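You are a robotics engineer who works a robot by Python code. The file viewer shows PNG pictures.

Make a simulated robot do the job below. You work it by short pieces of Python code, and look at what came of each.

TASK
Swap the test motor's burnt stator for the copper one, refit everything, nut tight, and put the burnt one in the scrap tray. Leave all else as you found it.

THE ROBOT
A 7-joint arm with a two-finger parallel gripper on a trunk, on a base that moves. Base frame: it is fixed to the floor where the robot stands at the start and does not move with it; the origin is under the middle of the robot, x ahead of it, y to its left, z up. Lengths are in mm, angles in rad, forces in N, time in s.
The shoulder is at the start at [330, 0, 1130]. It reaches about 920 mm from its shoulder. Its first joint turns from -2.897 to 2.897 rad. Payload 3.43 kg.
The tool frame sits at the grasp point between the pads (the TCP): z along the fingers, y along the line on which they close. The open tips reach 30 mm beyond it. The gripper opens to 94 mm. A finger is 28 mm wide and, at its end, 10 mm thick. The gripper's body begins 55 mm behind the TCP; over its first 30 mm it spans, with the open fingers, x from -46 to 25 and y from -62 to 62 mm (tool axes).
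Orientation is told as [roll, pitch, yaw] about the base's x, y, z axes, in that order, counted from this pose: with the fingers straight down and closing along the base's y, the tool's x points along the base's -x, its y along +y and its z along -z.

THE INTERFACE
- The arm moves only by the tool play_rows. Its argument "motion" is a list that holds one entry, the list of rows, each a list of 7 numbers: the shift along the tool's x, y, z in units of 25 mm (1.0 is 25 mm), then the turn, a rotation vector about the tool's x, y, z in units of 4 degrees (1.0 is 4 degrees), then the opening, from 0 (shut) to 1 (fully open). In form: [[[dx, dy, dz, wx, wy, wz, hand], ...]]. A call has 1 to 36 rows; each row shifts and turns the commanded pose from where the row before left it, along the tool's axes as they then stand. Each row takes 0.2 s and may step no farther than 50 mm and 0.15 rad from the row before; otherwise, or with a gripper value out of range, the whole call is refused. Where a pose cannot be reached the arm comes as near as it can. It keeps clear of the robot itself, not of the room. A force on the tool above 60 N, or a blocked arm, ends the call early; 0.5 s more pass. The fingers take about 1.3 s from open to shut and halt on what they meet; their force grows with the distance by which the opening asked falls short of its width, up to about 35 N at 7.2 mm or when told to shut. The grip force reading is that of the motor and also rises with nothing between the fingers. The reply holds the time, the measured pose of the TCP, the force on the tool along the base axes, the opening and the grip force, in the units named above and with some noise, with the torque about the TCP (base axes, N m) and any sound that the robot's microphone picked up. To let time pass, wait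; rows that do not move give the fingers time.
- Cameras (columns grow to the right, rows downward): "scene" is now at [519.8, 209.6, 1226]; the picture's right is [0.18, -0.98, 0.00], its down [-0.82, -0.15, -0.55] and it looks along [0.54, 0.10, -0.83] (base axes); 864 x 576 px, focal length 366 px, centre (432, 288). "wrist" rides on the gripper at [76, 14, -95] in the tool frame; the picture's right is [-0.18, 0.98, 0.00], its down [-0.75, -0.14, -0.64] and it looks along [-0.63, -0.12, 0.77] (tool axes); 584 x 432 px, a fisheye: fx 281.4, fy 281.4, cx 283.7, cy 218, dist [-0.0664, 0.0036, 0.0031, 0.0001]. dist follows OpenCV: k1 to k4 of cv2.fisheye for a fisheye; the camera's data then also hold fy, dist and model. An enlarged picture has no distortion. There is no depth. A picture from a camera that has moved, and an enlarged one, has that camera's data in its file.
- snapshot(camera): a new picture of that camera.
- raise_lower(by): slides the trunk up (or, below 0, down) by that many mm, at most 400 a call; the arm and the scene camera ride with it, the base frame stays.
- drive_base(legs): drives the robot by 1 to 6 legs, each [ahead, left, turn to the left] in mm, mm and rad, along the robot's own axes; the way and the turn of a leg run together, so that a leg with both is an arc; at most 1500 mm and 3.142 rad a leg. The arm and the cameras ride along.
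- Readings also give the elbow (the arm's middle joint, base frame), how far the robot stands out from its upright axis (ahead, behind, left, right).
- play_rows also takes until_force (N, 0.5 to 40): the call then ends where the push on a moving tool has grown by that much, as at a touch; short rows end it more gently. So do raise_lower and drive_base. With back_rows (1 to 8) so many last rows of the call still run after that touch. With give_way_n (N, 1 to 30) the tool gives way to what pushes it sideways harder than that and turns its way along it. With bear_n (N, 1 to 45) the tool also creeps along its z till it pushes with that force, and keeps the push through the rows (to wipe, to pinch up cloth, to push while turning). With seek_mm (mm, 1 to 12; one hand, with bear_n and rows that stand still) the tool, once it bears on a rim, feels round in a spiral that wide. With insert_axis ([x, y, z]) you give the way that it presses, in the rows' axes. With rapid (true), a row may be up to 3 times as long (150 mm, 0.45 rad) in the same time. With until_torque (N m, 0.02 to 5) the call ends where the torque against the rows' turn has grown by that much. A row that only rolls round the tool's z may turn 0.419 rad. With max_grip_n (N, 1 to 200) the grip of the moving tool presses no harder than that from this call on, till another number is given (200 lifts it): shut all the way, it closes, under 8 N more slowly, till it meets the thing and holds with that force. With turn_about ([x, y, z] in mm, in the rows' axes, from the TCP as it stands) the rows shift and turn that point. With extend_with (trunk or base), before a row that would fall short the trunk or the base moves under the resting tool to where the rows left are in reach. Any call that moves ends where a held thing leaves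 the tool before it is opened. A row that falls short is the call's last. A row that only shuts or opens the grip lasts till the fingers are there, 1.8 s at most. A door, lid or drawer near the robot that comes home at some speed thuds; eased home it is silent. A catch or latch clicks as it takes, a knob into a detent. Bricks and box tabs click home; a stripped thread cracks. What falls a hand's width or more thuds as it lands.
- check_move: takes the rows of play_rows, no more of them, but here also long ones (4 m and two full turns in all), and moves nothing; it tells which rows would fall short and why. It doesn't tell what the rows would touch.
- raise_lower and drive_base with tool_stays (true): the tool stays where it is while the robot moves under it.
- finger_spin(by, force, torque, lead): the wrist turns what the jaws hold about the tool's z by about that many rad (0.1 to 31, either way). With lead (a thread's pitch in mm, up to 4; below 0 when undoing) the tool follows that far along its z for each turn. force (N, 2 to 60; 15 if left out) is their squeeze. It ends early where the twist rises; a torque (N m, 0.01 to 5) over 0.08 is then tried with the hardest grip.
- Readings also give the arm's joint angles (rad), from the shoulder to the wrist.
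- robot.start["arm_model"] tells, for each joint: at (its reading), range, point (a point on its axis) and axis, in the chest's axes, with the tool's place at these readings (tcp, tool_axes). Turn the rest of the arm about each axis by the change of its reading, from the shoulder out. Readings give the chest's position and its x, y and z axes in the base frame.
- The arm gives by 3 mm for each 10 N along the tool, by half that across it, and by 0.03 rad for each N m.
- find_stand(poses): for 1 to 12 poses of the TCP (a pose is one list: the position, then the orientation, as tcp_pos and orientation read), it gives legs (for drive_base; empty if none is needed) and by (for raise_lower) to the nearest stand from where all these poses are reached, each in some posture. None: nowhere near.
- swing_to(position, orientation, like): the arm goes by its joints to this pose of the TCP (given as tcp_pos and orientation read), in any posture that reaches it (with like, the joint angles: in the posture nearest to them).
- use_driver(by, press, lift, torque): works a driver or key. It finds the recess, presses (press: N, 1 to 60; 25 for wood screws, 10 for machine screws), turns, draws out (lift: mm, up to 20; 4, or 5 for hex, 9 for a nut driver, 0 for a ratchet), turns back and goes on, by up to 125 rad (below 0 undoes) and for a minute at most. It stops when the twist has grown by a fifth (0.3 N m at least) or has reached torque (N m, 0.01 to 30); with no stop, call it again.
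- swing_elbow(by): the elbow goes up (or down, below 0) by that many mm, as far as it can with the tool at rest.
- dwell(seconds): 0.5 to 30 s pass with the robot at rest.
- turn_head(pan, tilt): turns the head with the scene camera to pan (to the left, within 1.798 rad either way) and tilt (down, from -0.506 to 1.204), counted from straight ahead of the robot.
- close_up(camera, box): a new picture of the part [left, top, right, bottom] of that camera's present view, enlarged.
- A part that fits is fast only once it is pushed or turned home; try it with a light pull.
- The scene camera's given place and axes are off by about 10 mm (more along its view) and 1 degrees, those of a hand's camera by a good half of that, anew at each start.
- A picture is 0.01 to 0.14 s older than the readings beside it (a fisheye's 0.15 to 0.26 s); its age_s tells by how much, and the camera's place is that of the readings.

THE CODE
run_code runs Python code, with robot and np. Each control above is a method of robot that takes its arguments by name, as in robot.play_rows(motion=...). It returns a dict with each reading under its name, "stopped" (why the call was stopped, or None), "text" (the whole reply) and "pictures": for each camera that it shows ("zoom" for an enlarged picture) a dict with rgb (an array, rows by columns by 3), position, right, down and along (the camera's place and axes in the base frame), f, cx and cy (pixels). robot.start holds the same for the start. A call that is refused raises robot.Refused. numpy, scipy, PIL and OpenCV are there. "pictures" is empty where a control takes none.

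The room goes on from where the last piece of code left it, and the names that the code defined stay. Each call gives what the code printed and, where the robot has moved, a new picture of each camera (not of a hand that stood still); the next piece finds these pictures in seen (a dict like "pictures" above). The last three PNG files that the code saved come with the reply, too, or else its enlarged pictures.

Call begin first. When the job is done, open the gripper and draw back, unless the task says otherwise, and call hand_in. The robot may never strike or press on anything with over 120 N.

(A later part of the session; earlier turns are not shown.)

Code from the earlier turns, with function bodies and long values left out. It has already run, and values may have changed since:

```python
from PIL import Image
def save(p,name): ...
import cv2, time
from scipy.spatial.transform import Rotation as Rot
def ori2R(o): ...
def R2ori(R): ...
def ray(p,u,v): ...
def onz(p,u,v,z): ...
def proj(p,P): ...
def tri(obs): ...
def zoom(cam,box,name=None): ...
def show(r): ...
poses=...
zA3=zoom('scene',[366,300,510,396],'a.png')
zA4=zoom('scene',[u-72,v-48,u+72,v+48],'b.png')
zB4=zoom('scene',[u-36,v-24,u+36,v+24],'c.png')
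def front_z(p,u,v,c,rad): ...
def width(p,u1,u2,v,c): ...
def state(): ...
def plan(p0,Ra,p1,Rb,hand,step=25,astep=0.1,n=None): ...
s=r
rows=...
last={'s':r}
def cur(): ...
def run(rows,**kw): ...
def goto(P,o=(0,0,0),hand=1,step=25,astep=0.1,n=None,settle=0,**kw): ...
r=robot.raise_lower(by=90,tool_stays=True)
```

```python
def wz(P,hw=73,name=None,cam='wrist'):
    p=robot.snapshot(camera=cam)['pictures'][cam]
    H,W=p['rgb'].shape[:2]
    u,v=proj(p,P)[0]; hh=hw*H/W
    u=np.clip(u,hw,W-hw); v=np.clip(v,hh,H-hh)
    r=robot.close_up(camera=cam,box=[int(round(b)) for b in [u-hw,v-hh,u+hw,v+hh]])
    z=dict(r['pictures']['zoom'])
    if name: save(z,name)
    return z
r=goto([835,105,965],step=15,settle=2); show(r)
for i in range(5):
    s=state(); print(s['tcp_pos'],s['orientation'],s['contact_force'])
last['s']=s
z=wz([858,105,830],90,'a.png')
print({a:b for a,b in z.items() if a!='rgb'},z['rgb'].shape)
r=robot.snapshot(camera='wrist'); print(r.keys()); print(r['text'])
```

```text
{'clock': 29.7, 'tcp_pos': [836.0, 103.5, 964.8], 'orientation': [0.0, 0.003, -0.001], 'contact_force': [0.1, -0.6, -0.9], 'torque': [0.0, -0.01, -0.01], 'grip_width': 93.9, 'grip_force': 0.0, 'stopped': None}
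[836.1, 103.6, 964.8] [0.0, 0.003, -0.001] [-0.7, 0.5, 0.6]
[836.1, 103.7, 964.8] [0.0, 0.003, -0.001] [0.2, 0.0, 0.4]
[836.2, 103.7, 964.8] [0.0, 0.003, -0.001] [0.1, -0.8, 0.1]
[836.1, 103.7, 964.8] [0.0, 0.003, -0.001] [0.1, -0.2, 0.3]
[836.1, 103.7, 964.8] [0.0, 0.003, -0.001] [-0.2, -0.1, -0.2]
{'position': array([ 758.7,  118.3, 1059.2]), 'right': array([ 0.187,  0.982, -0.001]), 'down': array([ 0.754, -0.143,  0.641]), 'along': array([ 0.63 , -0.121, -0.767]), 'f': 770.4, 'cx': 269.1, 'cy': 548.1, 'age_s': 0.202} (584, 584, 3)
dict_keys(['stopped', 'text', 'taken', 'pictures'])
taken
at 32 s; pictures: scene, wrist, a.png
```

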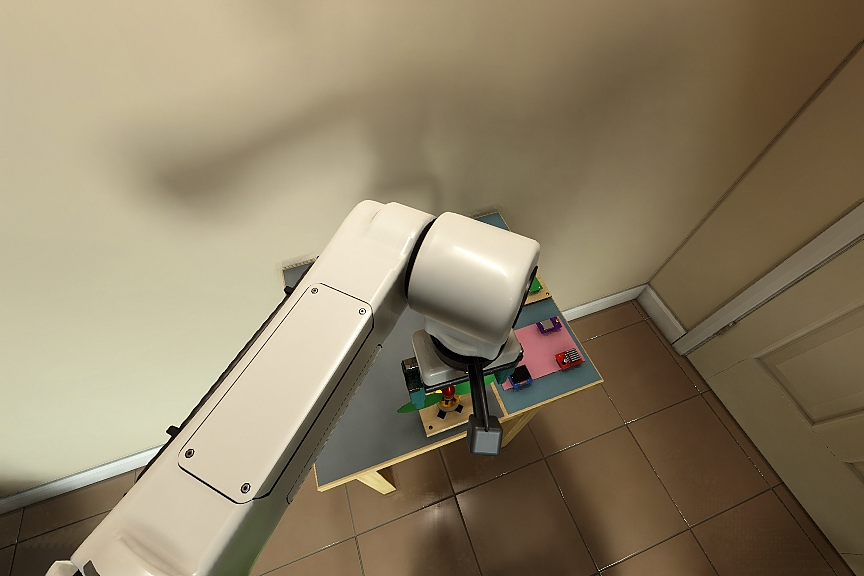

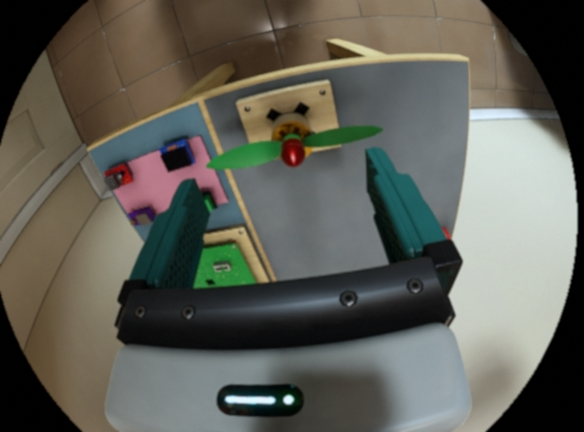

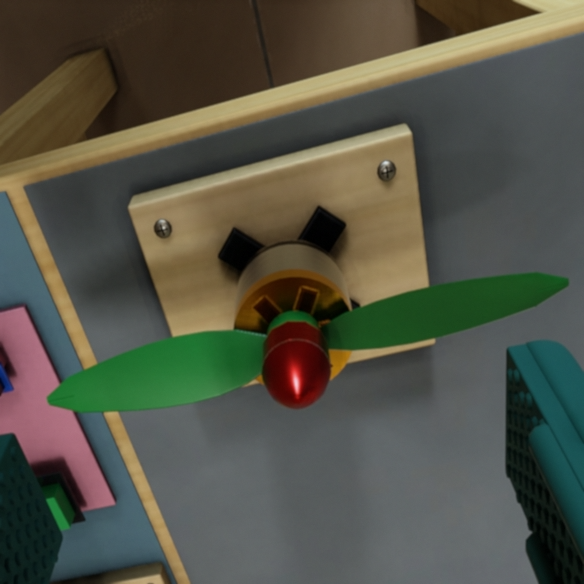

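```python
scr={'FL':[832,140,819],'FR':[835,68,819],'BL':[882,142,819],'BR':[884,70,819]}
views=[]
def grab(tag):
    s=state(); last['s']=s
    v={'s':s,'tag':tag,'z':wz([858,105,835],80)}
    for k,P in scr.items(): v[k]=wz(P,30)
    v['nut']=wz([858,105,885],40)
    views.append(v)
grab('0')
for P,yaw in [([835,105,965],0.7),([861,85,960],1.45),([880,105,960],0.0),([850,125,965],-0.7),([861,130,960],-1.45),([810,105,960],0)]:
    r=goto(P,(0,0,yaw),step=15,settle=2); show(r)
    if r['stopped']: break
    grab(str(yaw))
def montage(ims,cols,size=None):
    ims=[np.asarray(i).astype(np.uint8) for i in ims]
    if size: ims=[cv2.resize(i,(size,size),interpolation=cv2.INTER_AREA) for i in ims]
    h,w=ims[0].shape[:2]; rows=int(np.ceil(len(ims)/cols)); M=np.zeros((rows*h,cols*w,3),np.uint8)
    for i,im in enumerate(ims): M[i//cols*h:(i//cols+1)*h,i%cols*w:(i%cols+1)*w]=im
    return M
Image.fromarray(montage([v['z']['rgb'] for v in views],4,300)).save('a.png')
Image.fromarray(montage([v[k]['rgb'] for k in list(scr)+['nut'] for v in views],len(views),170)).save('b.png')
```

```text
{'clock': 34.8, 'tcp_pos': [833.8, 103.9, 966.0], 'orientation': [0.0, -0.006, 0.697], 'contact_force': [0.3, 0.4, 0.9], 'torque': [0.0, -0.01, 0.01], 'grip_width': 93.9, 'grip_force': 0.1, 'stopped': None}
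{'clock': 37.5, 'tcp_pos': [861.3, 85.4, 960.7], 'orientation': [0.003, -0.002, 1.448], 'contact_force': [-0.4, -1.0, 0.6], 'torque': [-0.04, -0.02, -0.02], 'grip_width': 93.9, 'grip_force': 0.1, 'stopped': None}
{'clock': 41.5, 'tcp_pos': [879.5, 105.5, 958.9], 'orientation': [0.0, 0.004, 0.003], 'contact_force': [0.6, -0.3, 0.7], 'torque': [-0.03, -0.01, 0.0], 'grip_width': 93.9, 'grip_force': 0.0, 'stopped': None}
{'clock': 44.2, 'tcp_pos': [850.5, 123.6, 966.1], 'orientation': [-0.002, -0.006, -0.702], 'contact_force': [0.0, 0.2, -0.2], 'torque': [0.03, 0.01, 0.0], 'grip_width': 93.9, 'grip_force': 0.1, 'stopped': None}
{'clock': 46.8, 'tcp_pos': [861.2, 131.9, 960.4], 'orientation': [0.0, -0.001, -1.457], 'contact_force': [-0.5, -0.4, 0.7], 'torque': [-0.02, 0.01, 0.0], 'grip_width': 93.9, 'grip_force': 0.0, 'stopped': None}
{'clock': 50.8, 'tcp_pos': [809.5, 104.6, 959.7], 'orientation': [0.002, -0.005, -0.001], 'contact_force': [-0.8, -0.1, 1.3], 'torque': [0.0, 0.0, 0.02], 'grip_width': 93.9, 'grip_force': 0.2, 'stopped': None}
at 51 s; pictures: scene, wrist, a.png, b.png
```

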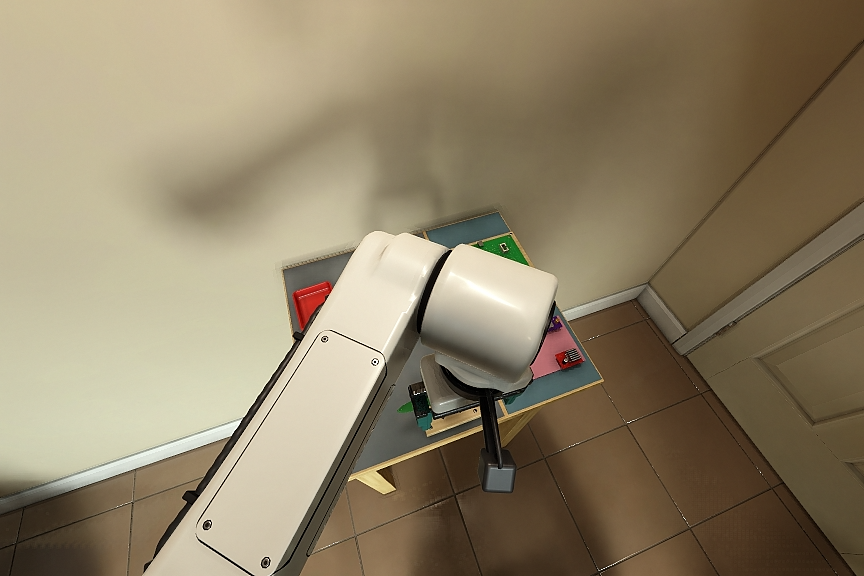

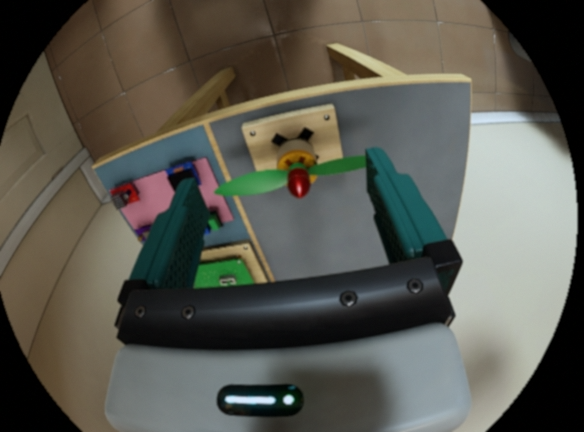

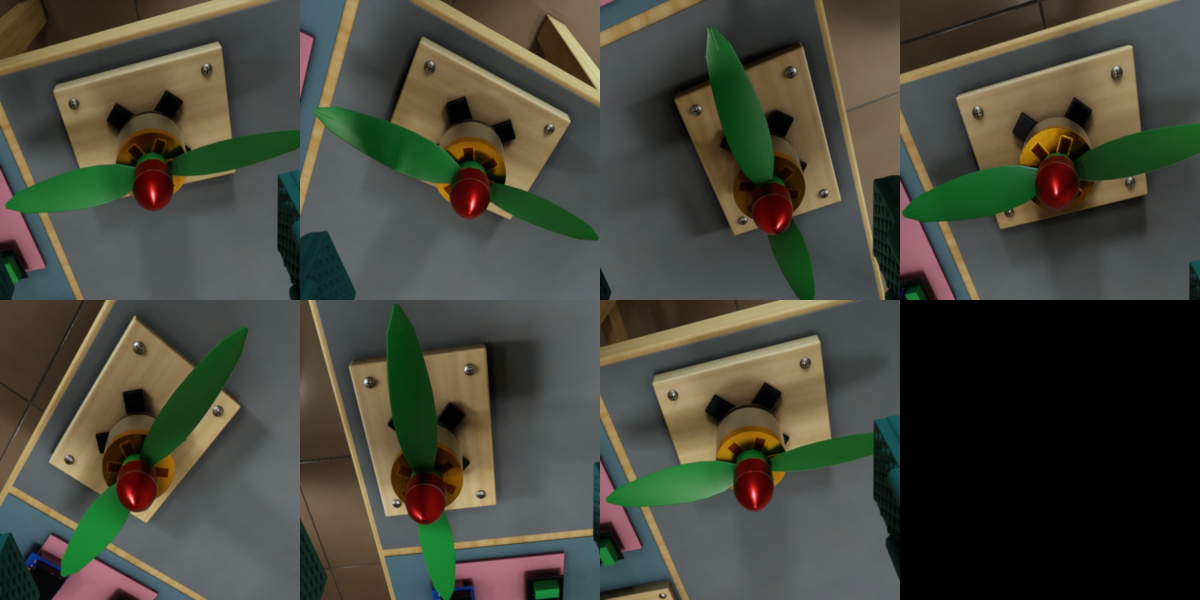

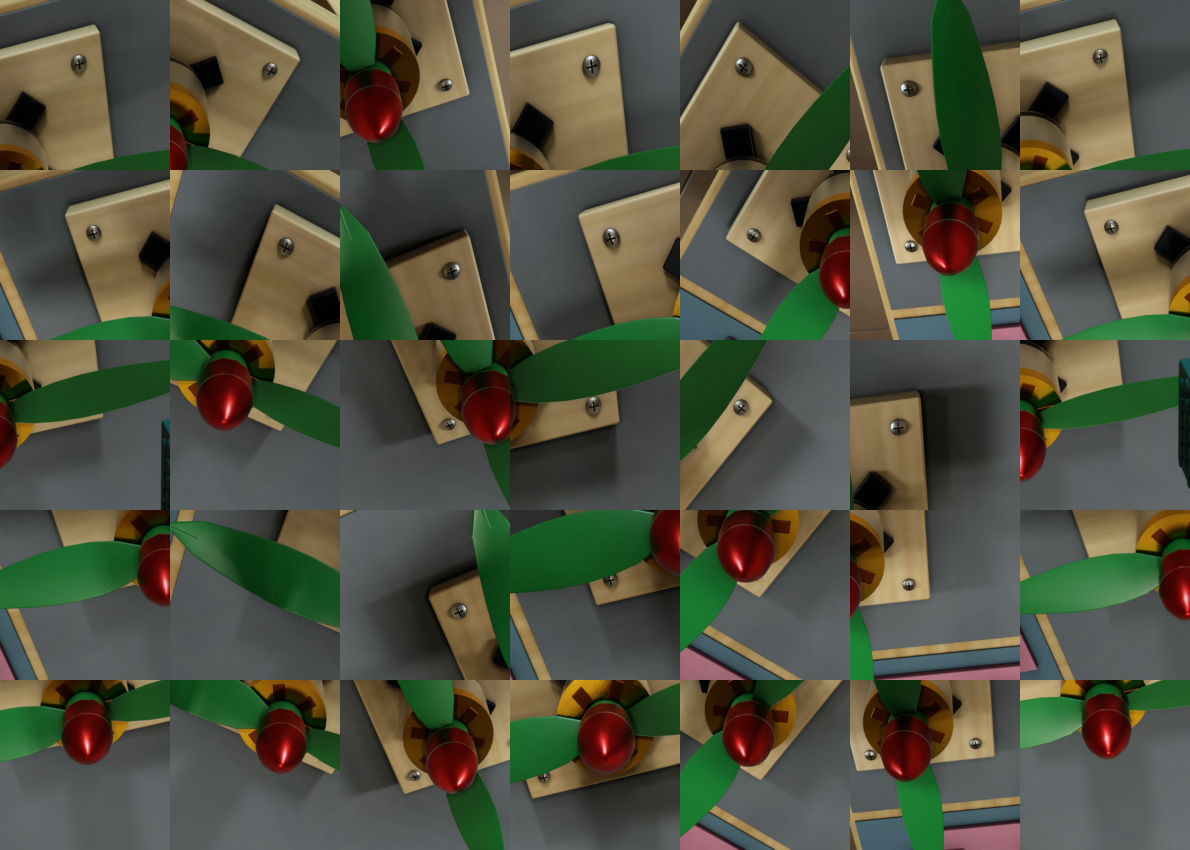

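```python
seeds={'FL':{0:(79,63),1:(270,70),2:(446,85),3:(591,65),4:(744,66),5:(909,88),6:(1100,57)},
'FR':{0:(94,232),1:(285,246),2:(451,270),3:(611,237),4:(753,235),5:(911,246),6:(1111,227)},
'BL':{2:(449,424),3:(593,405),4:(741,407),5:(898,427)},
'BR':{2:(459,610),4:None,5:(909,584)}}
def screw_center(p,u,v,rad=42):
    im=cv2.GaussianBlur(np.asarray(p['rgb']).astype(np.float32),(0,0),1.2)
    ratio=(im[...,0]-im[...,2])/(im[...,0]+im[...,2]+1)
    yy,xx=np.mgrid[:im.shape[0],:im.shape[1]]
    d=np.hypot(xx-u,yy-v)
    wood=np.median(ratio[(d>rad-6)&(d<rad)]); g=np.median(im[...,0][(d>rad-6)&(d<rad)])
    m=(((ratio<wood*0.62)|(im[...,0]<0.55*g))&(d<rad)).astype(np.uint8)
    m=cv2.morphologyEx(m,cv2.MORPH_OPEN,np.ones((3,3)))
    cs,_=cv2.findContours(m,cv2.RETR_EXTERNAL,cv2.CHAIN_APPROX_NONE)
    c=max(cs,key=cv2.contourArea); h=cv2.convexHull(c); M=cv2.moments(h)
    return M['m10']/M['m00'],M['m01']/M['m00'],h
obs=[];ims=[]
for ki,k in enumerate(scr):
    for i,sd in seeds[k].items():
        if sd is None: continue
        u=(sd[0]-170*i)*584/170; v=(sd[1]-170*ki)*584/170
        p=views[i][k]; uu,vv,h=screw_center(p,u,v)
        obs.append((k,i,p,uu,vv))
        im=np.ascontiguousarray(p['rgb']).astype(np.uint8).copy(); cv2.polylines(im,[h],True,(255,0,0),1); cv2.circle(im,(int(round(uu)),int(round(vv))),1,(0,255,0),-1)
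        ims.append(cv2.getRectSubPix(im,(100,100),(uu,vv)))
Image.fromarray(montage(ims,7,150)).save('a.png')
from scipy.optimize import least_squares
def corr(p,x):
    Rc=np.stack([p['right'],p['down'],p['along']],1)
    Rn=Rc@Rot.from_rotvec(x[:3]).as_matrix()
    q=dict(p); q['position']=np.array(p['position'])+Rc@x[3:6]; q['right'],q['down'],q['along']=Rn.T
    return q
keys=list(scr)
def res(x):
    out=[]
    for k,i,p,u,v in obs:
        P=x[6+3*keys.index(k):9+3*keys.index(k)]
        o,d=ray(corr(p,x),u,v); out+=list(np.cross(d,P-o))
    out+=list(x[:3]/0.012*0.15)+list(x[3:6]/6*0.15)
    return np.array(out)
x0=np.concatenate([np.zeros(6)]+[scr[k] for k in keys])
sol=least_squares(res,x0); X=sol.x
print(np.degrees(X[:3]),X[3:6]); print(X[6:].reshape(-1,3)); print(np.linalg.norm(res(X)[:-6].reshape(-1,3),axis=1))
cov=np.linalg.inv(sol.jac.T@sol.jac)*0.15**2; print(np.sqrt(np.diag(cov)))
```

```text
[0.232 1.171 0.396] [ -5.396   1.354 -11.622]
[[819.294 143.806 811.878]
 [823.463  71.411 811.328]
 [871.305 146.685 811.013]
 [875.825  74.248 811.359]]
[0.704 0.264 0.12  0.289 0.568 0.438 0.627 0.606 0.337 0.17  0.056 0.478 0.179 0.636 0.074 0.644 0.459 0.515 0.085 0.085]
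[0.004 0.004 0.003 1.282 3.586 4.323 0.133 0.128 5.4   0.12  0.128 5.405 0.115 0.118 5.417 0.136 0.145 5.436]
at 51 s; pictures: a.png
```

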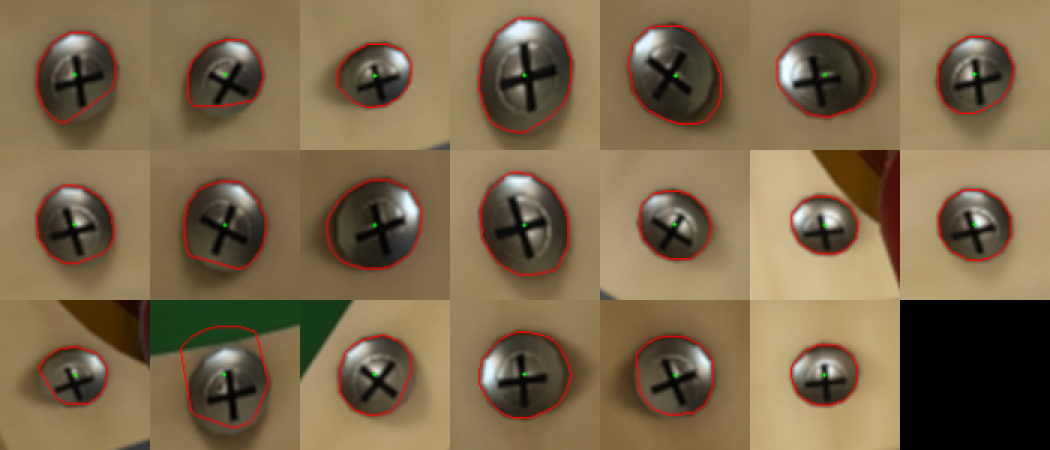

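```python
scr={k:X[6+3*i:9+3*i] for i,k in enumerate(keys)}
for P,o in [([850,109,965],(0.35,0,0)),([850,109,965],(-0.35,0,0)),([870,109,965],(0,0.35,0)),([860,109,960],(0,-0.3,0)),([900,109,1010],(0,0,0)),([900,109,950],(0,0,0.0))]:
    r=goto(P,o,step=15,astep=0.07,settle=2); show(r)
    if r['stopped']: break
    grab(str(o))
Image.fromarray(montage([v['z']['rgb'] for v in views[7:]],3,300)).save('a.png')
```

```text
{'clock': 52.8, 'tcp_pos': [848.9, 109.1, 964.8], 'orientation': [0.354, 0.002, 0.001], 'contact_force': [0.7, 0.5, -0.4], 'torque': [0.02, 0.05, -0.01], 'grip_width': 93.9, 'grip_force': 0.0, 'stopped': None}
{'clock': 56.0, 'tcp_pos': [851.5, 108.1, 965.1], 'orientation': [-0.345, 0.003, 0.001], 'contact_force': [0.7, -0.1, 0.5], 'torque': [-0.02, -0.02, 0.0], 'grip_width': 93.9, 'grip_force': 0.0, 'stopped': None}
{'clock': 58.4, 'tcp_pos': [868.7, 109.8, 965.0], 'orientation': [-0.006, 0.351, -0.003], 'contact_force': [-0.7, 0.0, 0.2], 'torque': [-0.01, -0.01, -0.02], 'grip_width': 93.9, 'grip_force': 0.1, 'stopped': None}
{'clock': 61.5, 'tcp_pos': [861.9, 106.4, 959.5], 'orientation': [0.004, -0.302, -0.001], 'contact_force': [0.8, -0.4, -0.4], 'torque': [0.01, -0.01, -0.01], 'grip_width': 93.9, 'grip_force': 0.1, 'stopped': None}
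{'clock': 63.5, 'tcp_pos': [898.6, 111.1, 1010.7], 'orientation': [-0.002, -0.002, -0.002], 'contact_force': [-0.2, 0.1, 0.6], 'torque': [-0.01, -0.02, -0.01], 'grip_width': 93.9, 'grip_force': 0.0, 'stopped': None}
{'clock': 65.5, 'tcp_pos': [900.4, 110.7, 950.1], 'orientation': [-0.002, -0.002, -0.002], 'contact_force': [-0.2, -0.5, 0.5], 'torque': [0.0, 0.01, -0.01], 'grip_width': 93.9, 'grip_force': 0.1, 'stopped': None}
at 66 s; pictures: scene, wrist, a.png
```

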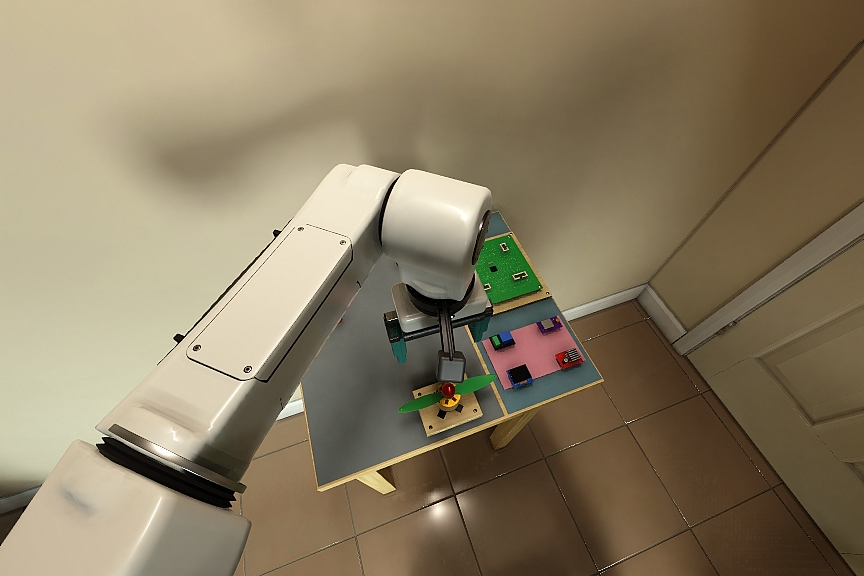

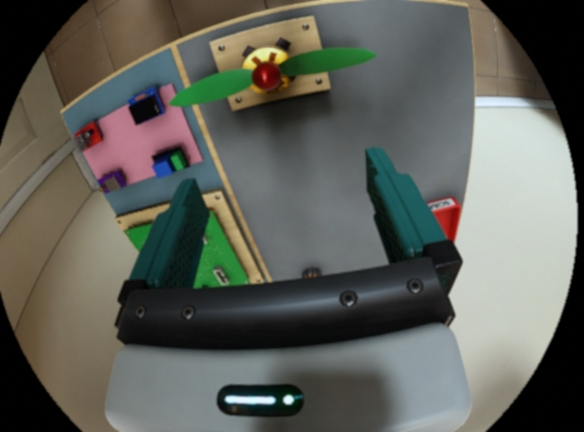

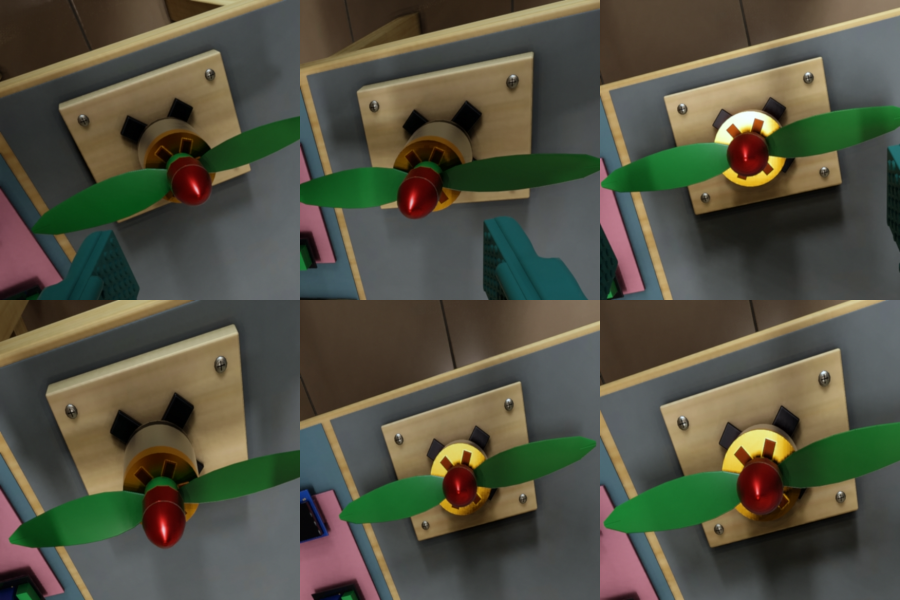

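```python
def cross_center(p,u,v,rad=40):
    im=np.asarray(p['rgb']).astype(np.float32)
    g=cv2.GaussianBlur(im.mean(2),(0,0),0.8)
    bh=cv2.morphologyEx(g,cv2.MORPH_CLOSE,cv2.getStructuringElement(cv2.MORPH_ELLIPSE,(11,11)))
    rel=(bh-g)/(bh+10)
    yy,xx=np.mgrid[:g.shape[0],:g.shape[1]]
    m=((rel>0.42)&(np.hypot(xx-u,yy-v)<rad)).astype(np.uint8)
    n,lab,st,cen=cv2.connectedComponentsWithStats(m)
    if n<2: return None
    j=1+np.argmax(st[1:,4])
    if st[j,4]<60: return None
    # refine: the crossing = max of blurred mask
    mm=cv2.GaussianBlur((lab==j).astype(np.float32),(0,0),4.5)
    y,x=np.unravel_index(np.argmax(mm),mm.shape)
    w=np.clip(mm-0.8*mm.max(),0,None)
    return (w*xx).sum()/w.sum(),(w*yy).sum()/w.sum(),cen[j],st[j,4]
obs=[];ims=[]
for k in keys:
    for i,vw in enumerate(views):
        p=vw[k]; u,v=proj(corr(p,X),X[6+3*keys.index(k):9+3*keys.index(k)])[0]
        if not(30<u<554 and 30<v<554): continue
        c=cross_center(p,u,v)
        if c is None: continue
        uu,vv,cen,a=c
        if np.hypot(uu-cen[0],vv-cen[1])>3: continue
        obs.append((k,i,p,uu,vv))
        im=np.ascontiguousarray(p['rgb']).astype(np.uint8).copy(); cv2.circle(im,(int(round(uu)),int(round(vv))),1,(0,255,0),-1)
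        im=cv2.getRectSubPix(im,(100,100),(uu,vv)); cv2.putText(im,f'{k}{i}',(2,12),0,0.4,(255,255,255))
        ims.append(im)
Image.fromarray(montage(ims,9,120)).save('a.png')
sol=least_squares(res,X,loss='soft_l1',f_scale=0.3); X=sol.x
print(np.degrees(X[:3]),X[3:6]); print(X[6:].reshape(-1,3)); 
e=np.linalg.norm(res(X)[:-6].reshape(-1,3),axis=1); print([(o[0],o[1],round(float(x),2)) for o,x in zip(obs,e)])
cov=np.linalg.inv(sol.jac.T@sol.jac)*0.15**2; print(np.sqrt(np.diag(cov)))
```

```text
[-0.145 -0.182 -0.339] [  1.792  -1.334 -11.188]
[[819.24  144.026 811.614]
 [823.195  71.504 812.098]
 [871.583 147.046 811.173]
 [875.716  74.463 811.486]]
[('FL', 0, 0.82), ('FL', 1, 0.4), ('FL', 2, 0.4), ('FL', 3, 0.46), ('FL', 4, 0.82), ('FL', 5, 0.03), ('FL', 6, 0.59), ('FL', 7, 0.83), ('FL', 8, 1.17), ('FL', 9, 0.33), ('FL', 10, 0.61), ('FL', 11, 0.11), ('FL', 12, 0.51), ('FR', 0, 0.77), ('FR', 1, 0.31), ('FR', 2, 0.27), ('FR', 3, 0.29), ('FR', 4, 0.69), ('FR', 5, 0.06), ('FR', 6, 0.5), ('FR', 7, 1.05), ('FR', 8, 1.07), ('FR', 9, 0.08), ('FR', 10, 0.97), ('FR', 11, 0.25), ('FR', 12, 0.29), ('BL', 2, 0.31), ('BL', 3, 0.3), ('BL', 4, 0.84), ('BL', 5, 0.25), ('BL', 9, 0.19), ('BL', 11, 0.08), ('BL', 12, 0.31), ('BR', 2, 0.17), ('BR', 3, 0.19), ('BR', 5, 0.19), ('BR', 9, 0.12), ('BR', 11, 0.18), ('BR', 12, 0.1)]
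[0.002 0.002 0.001 0.532 0.438 0.29  0.112 0.096 0.369 0.103 0.101 0.346 0.099 0.107 0.467 0.093 0.107 0.423]
at 66 s; pictures: a.png
```

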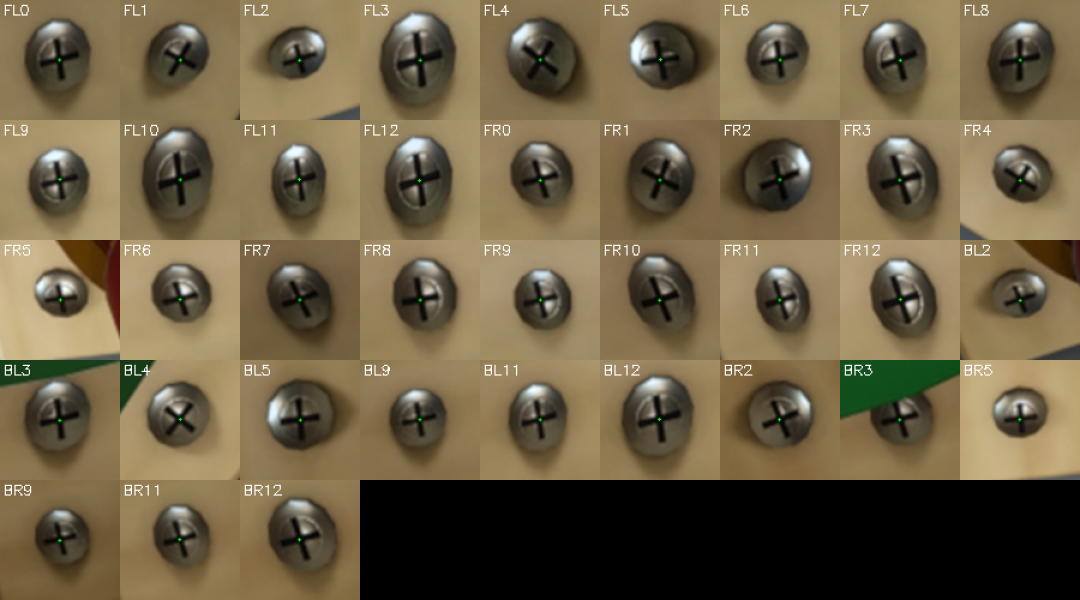

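```python
def res2(x):
    out=[]
    for k,i,p,u,v in obs:
        P=x[6+3*keys.index(k):9+3*keys.index(k)]
        q=corr(p,x); q['f']=p['f']*(1+x[18])
        o,d=ray(q,u,v); out+=list(np.cross(d,P-o))
    out+=list(x[:3]/0.012*0.15)+list(x[3:6]/6*0.15)
    return np.array(out)
s2=least_squares(res2,np.append(X,0),loss='soft_l1',f_scale=0.3); print(np.degrees(s2.x[:3]),s2.x[3:], s2.cost, sol.cost)
CAL=X[:6].copy()
def C(p): return corr(p,CAL)
def toolpt(s,q): return np.array(s['tcp_pos'])+ori2R(s['orientation'])@np.array(q,float)
def draw(p,segs,name=None,col=(255,255,0),im=None,scale=1):
    if im is None:
        im=np.ascontiguousarray(p['rgb']).astype(np.uint8).copy()
        if scale!=1: im=cv2.resize(im,None,fx=scale,fy=scale,interpolation=cv2.INTER_CUBIC)
    for sg in segs:
        uv=(proj(p,sg)+0.5)*scale-0.5
        cv2.polylines(im,[np.round(uv*16).astype(np.int32)],False,col,1,cv2.LINE_AA,4)
    if name: Image.fromarray(im).save(name)
    return im
def circ(c,r,z=None,n=48):
    t=np.linspace(0,2*np.pi,n+1); z=c[2] if z is None else z
    return np.stack([c[0]+r*np.cos(t),c[1]+r*np.sin(t),np.full(n+1,z)],1)
r=goto([900,110,970],hand=0.3,settle=6); s=state(); last['s']=s; show(s)
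z=wz(toolpt(s,[0,0,10]),90)
w=s['grip_width']/2
segs=[[toolpt(s,q) for q in [[14,y,-20],[14,y,30],[-14,y,30],[-14,y,-20]]] for y in (w,-w)]+[[toolpt(s,[0,0,0]),toolpt(s,[0,0,30])]]
draw(C(z),segs,'a.png',scale=1.5)
zf1=(z,s)
r=run([[0,0,0,0,0,0,0]]); s=state(); last['s']=s; show(s)
z=wz(toolpt(s,[0,0,10]),90)
w=s['grip_width']/2
segs=[[toolpt(s,q) for q in [[14,y,-20],[14,y,30],[-14,y,30],[-14,y,-20]]] for y in (w,-w)]+[[toolpt(s,[0,0,0]),toolpt(s,[0,0,30])]]
draw(C(z),segs,'b.png',scale=1.5)
zf0=(z,s)
```

```text
[-0.232 -0.177 -0.335] [  1.761  -1.664 -10.484 819.224 144.047 811.595 823.165  71.486 812.11  871.576 147.088 811.11  875.712  74.419 811.397  -0.004] 3.434736740080143 3.4489165665936854
{'clock': 68.0, 'tcp_pos': [901.2, 108.7, 969.7], 'orientation': [0.001, 0.005, 0.002], 'contact_force': [-0.1, 0.8, 0.0], 'torque': [0.01, 0.0, -0.03], 'grip_width': 28.1, 'grip_force': 0.0, 'stopped': None}
{'clock': 69.5, 'tcp_pos': [900.0, 108.7, 969.8], 'orientation': [0.001, 0.005, 0.002], 'contact_force': [0.0, -0.4, 0.3], 'torque': [0.0, -0.01, 0.02], 'grip_width': 0.0, 'grip_force': 27.7, 'stopped': None}
at 70 s; pictures: scene, wrist, a.png, b.png
```

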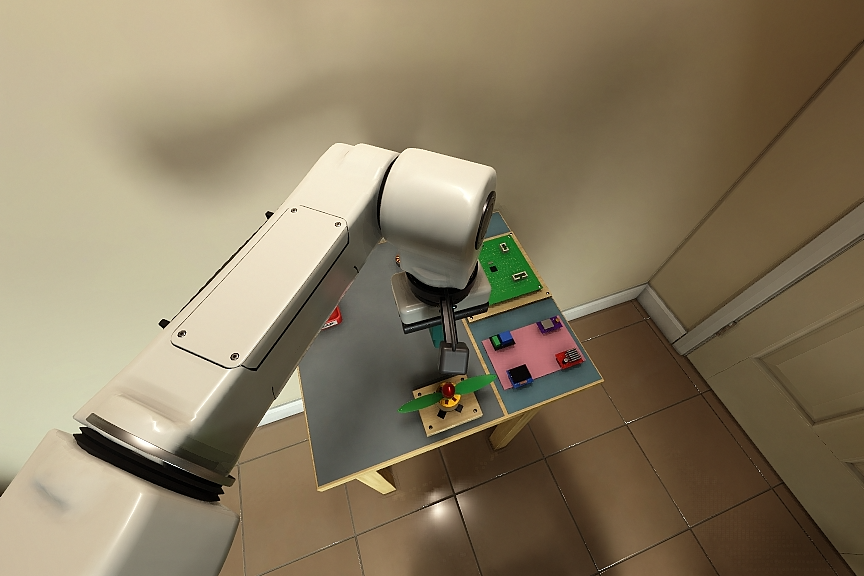

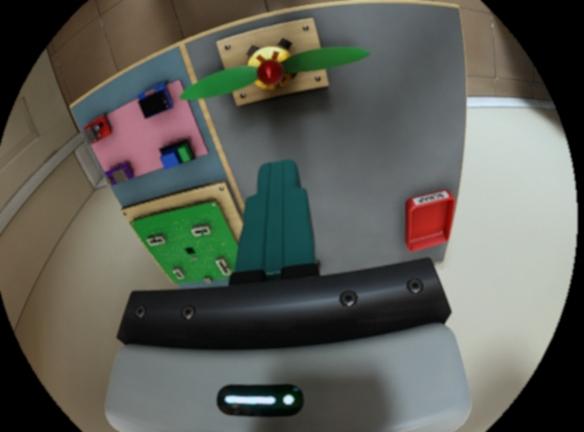

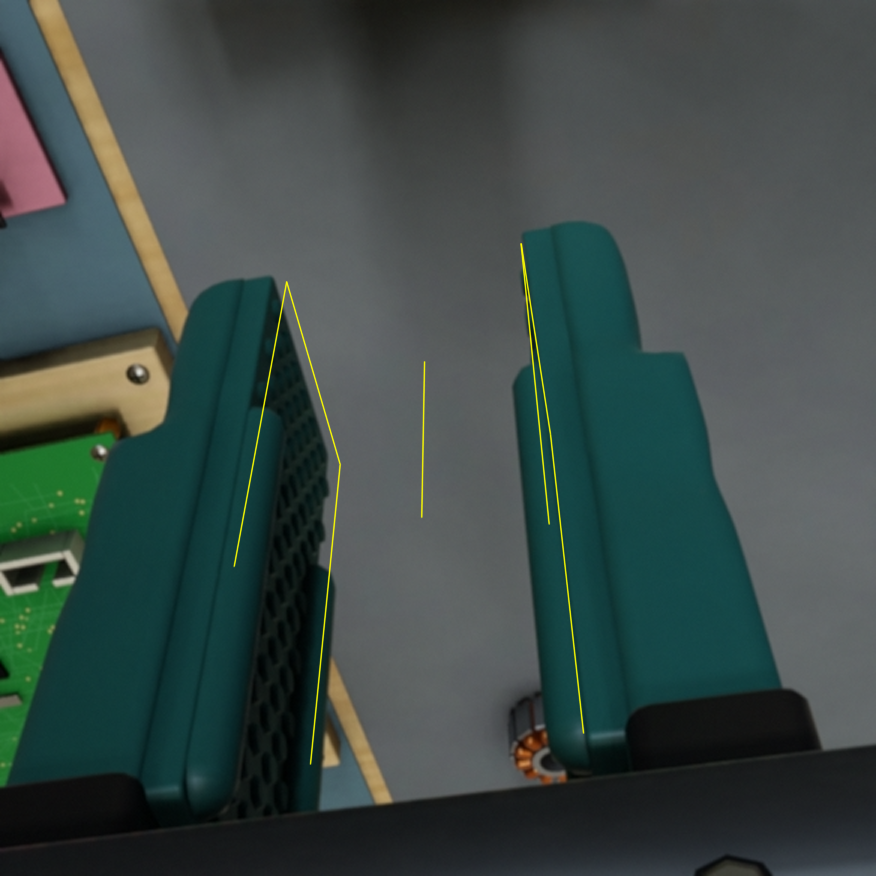

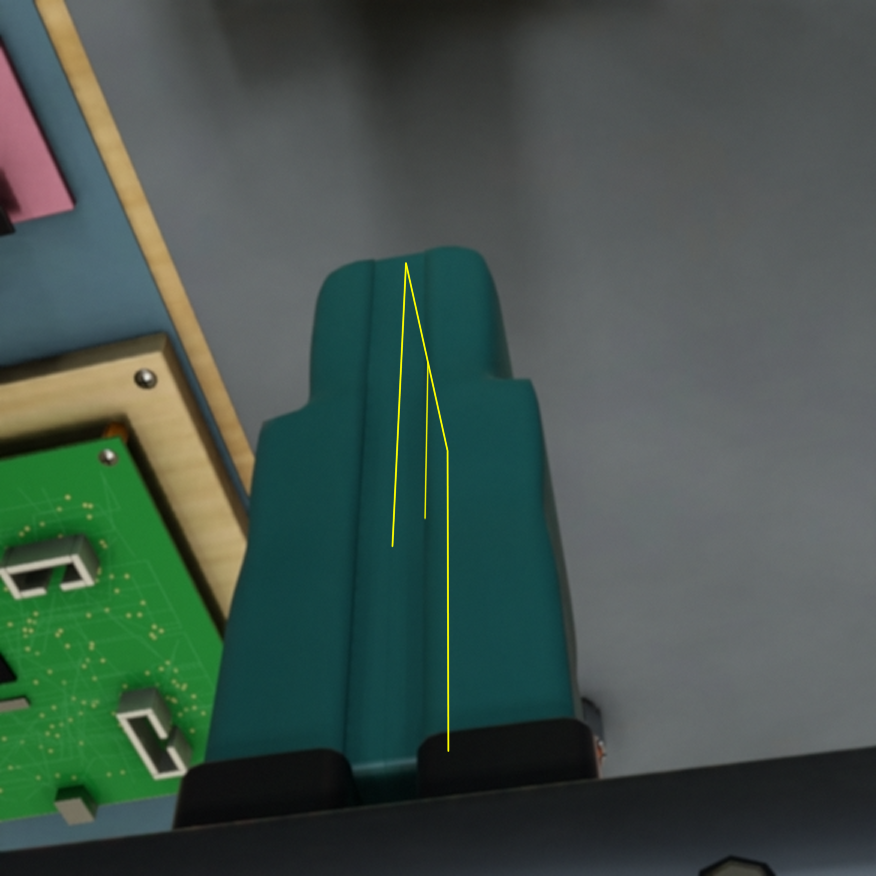

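```python
M=X[6:].reshape(-1,3).mean(0); print(M)
def motor_segs(c):
    return [circ(c,18.1,821.7),circ(c,18.1,853),circ(c,9.4,862.7),circ(c,9.4,875.4),circ(c,0.7,891)]
ims=[]
for i in [0,2,5,6,9,10]:
    p=C(views[i]['z']); im=draw(p,motor_segs(M),scale=2,col=(0,255,255))
    u,v=proj(p,[M[0],M[1],855])[0]*2
    ims.append(cv2.getRectSubPix(im,(440,440),(u,v)))
Image.fromarray(montage(ims,3)).save('a.png')
```

```text
[847.434 109.26  811.593]
at 70 s; pictures: a.png
```

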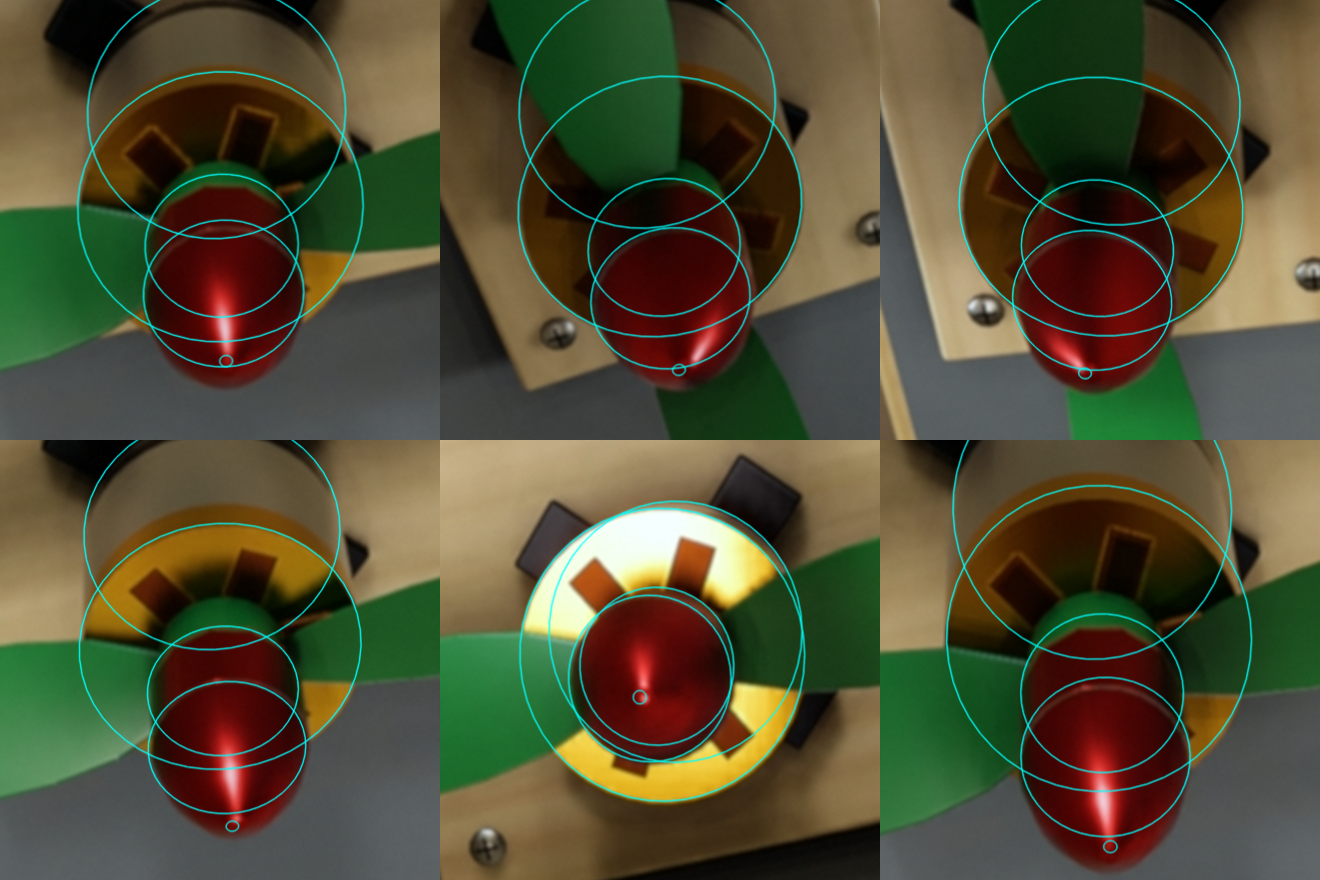

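```python
r=goto([950,220,960],hand=0,step=20); show(r)
r=goto([950,220,845],hand=0,step=20,settle=2); show(r)
r=run([[0,0,2/25,0,0,0,0]]*14,until_force=2.5); print(r['text'])
s=state(); last['s']=s; show(s)
```

```text
{'clock': 71.4, 'tcp_pos': [952.0, 220.2, 959.1], 'orientation': [0.0, 0.007, 0.0], 'contact_force': [-0.7, 0.4, -0.2], 'torque': [0.01, 0.01, 0.04], 'grip_width': 0.0, 'grip_force': 27.5, 'stopped': None}
{'clock': 73.1, 'tcp_pos': [948.5, 220.0, 845.7], 'orientation': [-0.003, -0.003, 0.001], 'contact_force': [-0.3, 0.3, -0.5], 'torque': [0.0, 0.0, 0.03], 'grip_width': 0.0, 'grip_force': 27.1, 'stopped': None}
clock: 75.7
tcp_pos: [950.1, 220.0, 829.9]
orientation: [-0.003, -0.003, 0.001]
contact_force: [0.1, -0.3, 2.2]
torque: [-0.02, 0.04, 0.03]
grip_width: 0.0
grip_force: 27.1
joint angles: [-1.321, 1.168, 1.817, 1.431, -1.192, -1.286, -0.218]
elbow: [652.5, 315.3, 1139.7]
joints allow a turn about the tool's z of: [3.316, -3.316]
trunk travel left (down, up): [-489.0, 121.0]
robot x, y, heading: [204.3, 1.0, -0.001]
stands out: [805.0, 450.0, 393.0, 290.0]
chest position: [532.5, -1.0, 1292.7]
chest axes: [[1.0, -0.0029, -0.0001], [0.0029, 1.0, -0.0001], [0.0001, 0.0001, 1.0]]
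head pan, tilt: [-0.302, 1.0]
stops so far: 1
stopped in row 10: the force on the tool changed by as much as was asked; the commanded pose now lies on the row's line, as far along as the tool got
{'clock': 76.2, 'tcp_pos': [950.1, 220.0, 829.9], 'orientation': [-0.003, -0.003, 0.001], 'contact_force': [-0.5, -0.2, 1.5], 'torque': [0.0, 0.06, -0.02], 'grip_width': 0.0, 'grip_force': 26.9, 'stopped': None}
at 76 s; pictures: scene, wrist
```

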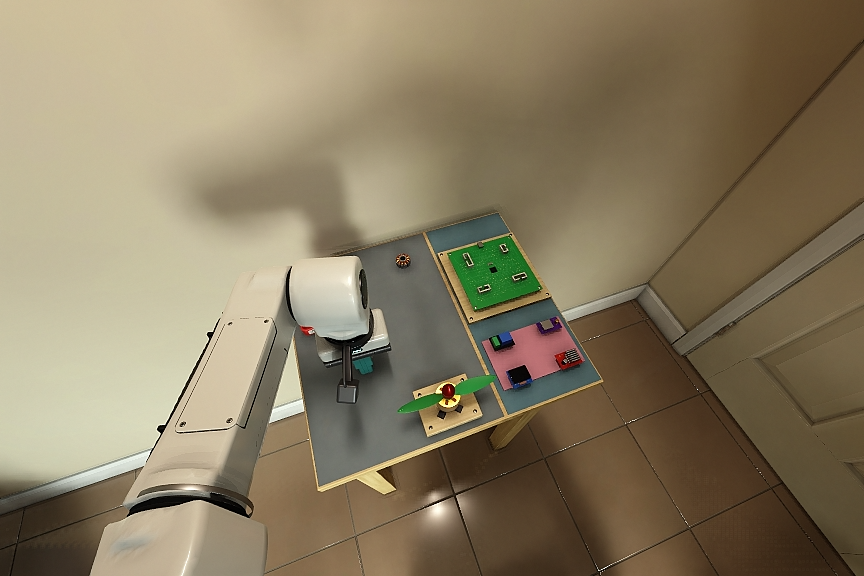

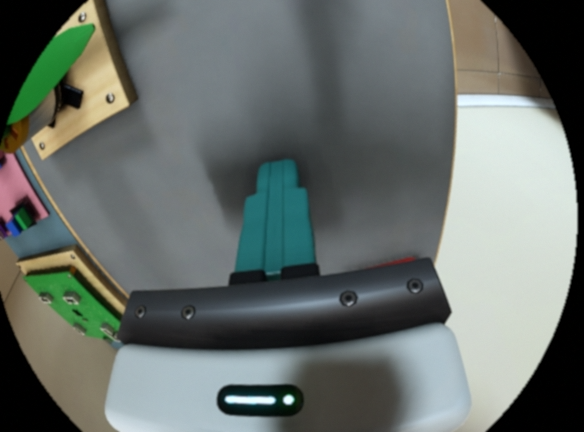

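```python
r=goto([950,220,900],hand=0,step=15); show(r)
# scene-only frame: use zA3+zA4 (same head pose) 
P={n:tri(o)[0] for n,o in dict(FL=[(zA3,260,555),(zA4,249,551)],FR=[(zA3,667,489),(zA4,715,503)],BL=[(zA3,210,368),(zA4,194,413)],BR=[(zA3,575,316),(zA4,606,375)],
   cBL=[(zA3,158,355),(zA4,135,407)],cFR=[(zA3,731,519),(zA4,789,531)],cBR=[(zA3,604,292),(zA4,638,362)],tip=[(zA3,435,43),(zB4,860,76)]).items()}
for k,v in P.items(): print(k,v)
c=(P['FL']+P['FR']+P['BL']+P['BR'])/4; print(c)
for n,v,rad in [('nut shoulder',71,9.4),('nut bottom',156,9.4),('hub bottom',215,8),('bell top',237,18),('gold bottom',276,18),('silver bottom',405,18),('bell bottom',433,18),('base bottom',480,12)]:
    print(n,front_z(zA4,446,v,c[:2],rad)-c[2])
print('tip',front_z(zB4,860,76,c[:2],0)-c[2])
print('nut',width(zA4,386,511,100,c[:2]),'hub',width(zA4,395,501,175,c[:2]),'bell',width(zA4,330,564,240,c[:2]),'base',width(zA4,368,520,440,c[:2]))
print('board thick',front_z(zA4,135,407,P['cBL'][:2],0)-front_z(zA4,137,468,P['cBL'][:2],0))
```

```text
{'clock': 77.6, 'tcp_pos': [949.3, 219.7, 900.1], 'orientation': [0.004, -0.008, -0.001], 'contact_force': [0.1, -0.2, 0.6], 'torque': [-0.03, 0.01, -0.02], 'grip_width': 0.0, 'grip_force': 27.1, 'stopped': None}
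FL [828.351 139.013 823.681]
FR [830.952  67.155 823.308]
BL [880.563 140.859 823.589]
BR [882.312  69.31  823.834]
cBL [888.482 149.927 822.128]
cFR [823.722  57.828 821.146]
cBR [891.377  60.689 821.966]
tip [855.746 103.828 902.513]
[855.545 104.084 823.603]
nut shoulder 64.40951525910214
nut bottom 51.938384517444774
hub bottom 42.563724205068866
bell top 42.56351583590117
gold bottom 36.66391817814724
silver bottom 16.442915189104497
bell bottom 11.904364850509637
base bottom 1.3554474204232747
tip 78.96245550327819
nut 18.433830242096253 hub 15.874527371760472 bell 35.474375944102746 base 24.06586007540148
board thick 11.319550310217778
at 78 s; pictures: scene, wrist
```

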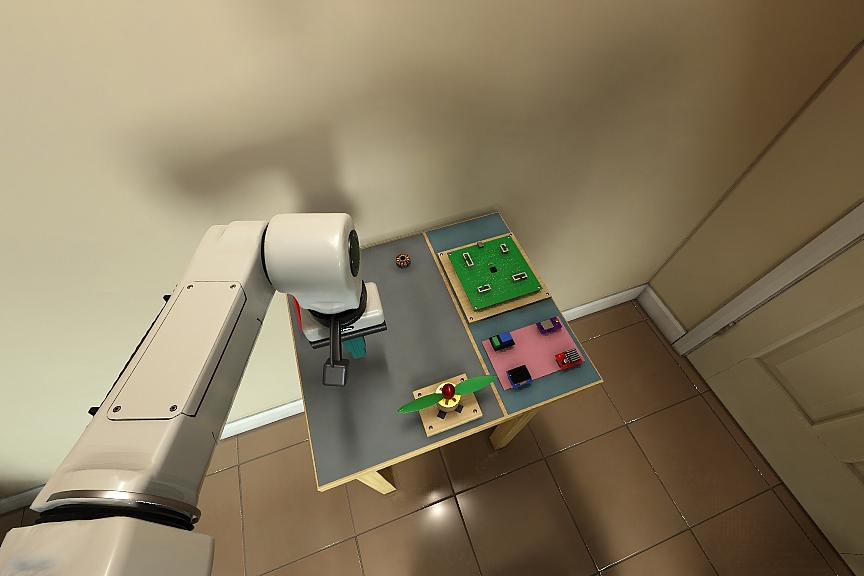

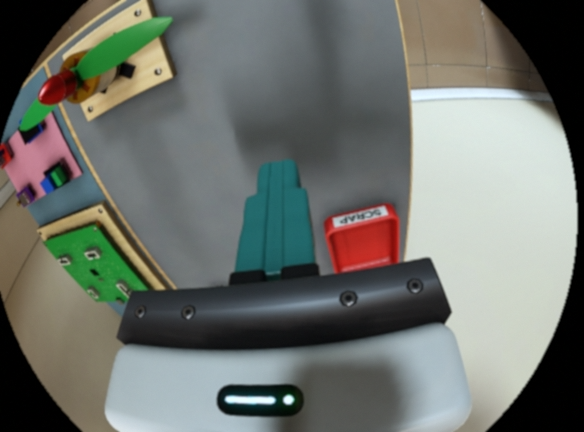

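```python
loc={'FL':(-26,36),'FR':(-26,-36),'BL':(26,36),'BR':(26,-36)}
zf,sf=zf1
fobs=[((14,-14.05,30),(274+.5)/1.5-.5,(277+.5)/1.5-.5),((14,14.05,30),(523+.5)/1.5-.5,(233+.5)/1.5-.5)]
def res3(x,wf=1):
    out=[]
    cx,cy,cz,th=x[6:10]
    for k,i,p,u,v in obs:
        a,b=loc[k]; P=np.array([cx+a*np.cos(th)-b*np.sin(th),cy+a*np.sin(th)+b*np.cos(th),cz])+x[10+3*i:13+3*i]
        o,d=ray(corr(p,x),u,v); out+=list(np.cross(d,P-o)/0.08)
    out+=list(x[10:]/0.5)
    out+=list(x[:3]/0.012)+list(x[3:6]/6)+[(cz-813.8)/0.5]
    e=np.zeros(3)
    for q,u,v in fobs:
        o,d=ray(corr(zf,x),u,v); e+=np.cross(d,toolpt(sf,q)-o)/2
    out+=list(wf*e/0.2)
    return np.array(out)
for wf in (0,1):
    x0=np.concatenate([CAL,M,[0.055],np.zeros(3*len(views))])
    s3=least_squares(res3,x0,args=(wf,)); x=s3.x
    print(np.degrees(x[:3]),x[3:6],x[6:10],s3.cost, res3(x,1)[-3:]*0.2)
    print(x[10:].reshape(-1,3).T)
```

```text
[-0.325  0.138  0.146] [ -0.219  -1.946 -10.338] [847.651 109.458 813.397   0.052] 31.952416101956267 [ 1.118 -1.025  0.712]
[[ 0.46   0.048 -0.159  0.107 -0.524  0.047 -0.976  0.665 -0.333  0.053 -0.134  0.696  0.05 ]
 [-0.613 -0.011 -0.436  0.349 -0.606  0.072 -0.176  0.13   1.072 -0.019 -0.797  0.689  0.345]
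 [-0.068 -0.279 -0.362 -0.017 -0.196  0.193 -0.101 -0.607  0.066  0.559  0.513 -0.374  0.27 ]]
[-0.246 -0.083  0.117] [  1.436  -1.127 -10.366] [847.963 109.961 813.804   0.05 ] 41.72855540158863 [ 0.32  -0.278  0.196]
[[ 0.533 -0.309 -0.951  0.192 -0.213  0.322 -0.906  0.689 -0.19   0.216 -0.19   0.668  0.139]
 [-0.555  0.163 -0.42   0.503 -0.882 -0.714 -0.154  0.005  1.302 -0.004 -0.538  0.732  0.563]
 [-0.012 -0.382 -0.532  0.033 -0.077  0.201 -0.068 -0.379 -0.04   0.422  0.723 -0.269  0.387]]
at 78 s; pictures: none, as the robot has not moved
```

```python
CAL=x[:6].copy(); M=np.array([847.9,109.9])
def err(P,o):
    s=last['s']; return np.array(P)-np.array(s['tcp_pos']), Rot.from_matrix(ori2R(o)@ori2R(s['orientation']).T).as_rotvec()
def fine(P,o=(0,0,0),hand=1,tol=0.3,atol=0.003,it=5,verbose=True,**kw):
    for i in range(it):
        e,a=err(P,o)
        if np.abs(e).max()<tol and np.abs(a).max()<atol: break
        r=goto(P,o,hand,step=10,settle=2,**kw)
        if verbose: print('  fine',np.round(err(P,o)[0],1),np.round(err(P,o)[1],3))
        if r['stopped']: break
    return last['s']
def hw(mm): return float(mm/93.9)
r=goto([900,170,950],hand=hw(40),step=20)
r=goto([M[0],M[1],945],hand=hw(40),step=20,settle=2); show(r)
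s=fine([M[0],M[1],930],hand=hw(40)); s=state(); last['s']=s; show(s)
def motor_segs(c):
    return [circ(c,17.75,825.7),circ(c,17.75,856.4),circ(c,9.2,865.7),circ(c,9.2,878.2),circ(c,0.7,892.8)]
z=wz([M[0],M[1],875],50)
draw(C(z),motor_segs(M),'a.png',col=(0,255,255),scale=1.5);
```

```text
{'clock': 80.5, 'tcp_pos': [847.4, 109.2, 946.2], 'orientation': [0.001, 0.0, 0.002], 'contact_force': [0.6, -0.4, -0.6], 'torque': [0.0, -0.01, -0.03], 'grip_width': 39.7, 'grip_force': 0.1, 'stopped': None}
  fine [ 0.   0.1 -1.1] [ 0.001 -0.002 -0.   ]
  fine [-0.2 -0.1 -0.7] [ 0.001 -0.002 -0.002]
  fine [-0.1  1.3  1.2] [0.    0.001 0.006]
  fine [ 0.2 -0.4 -0.5] [ 0.     0.    -0.001]
  fine [ 0.2 -0.5 -0.4] [ 0.     0.    -0.001]
{'clock': 84.9, 'tcp_pos': [847.7, 110.4, 930.4], 'orientation': [0.0, 0.0, 0.001], 'contact_force': [-0.1, -0.1, 0.2], 'torque': [0.01, 0.01, 0.03], 'grip_width': 39.7, 'grip_force': 0.1, 'stopped': None}
at 85 s; pictures: scene, wrist, a.png
```

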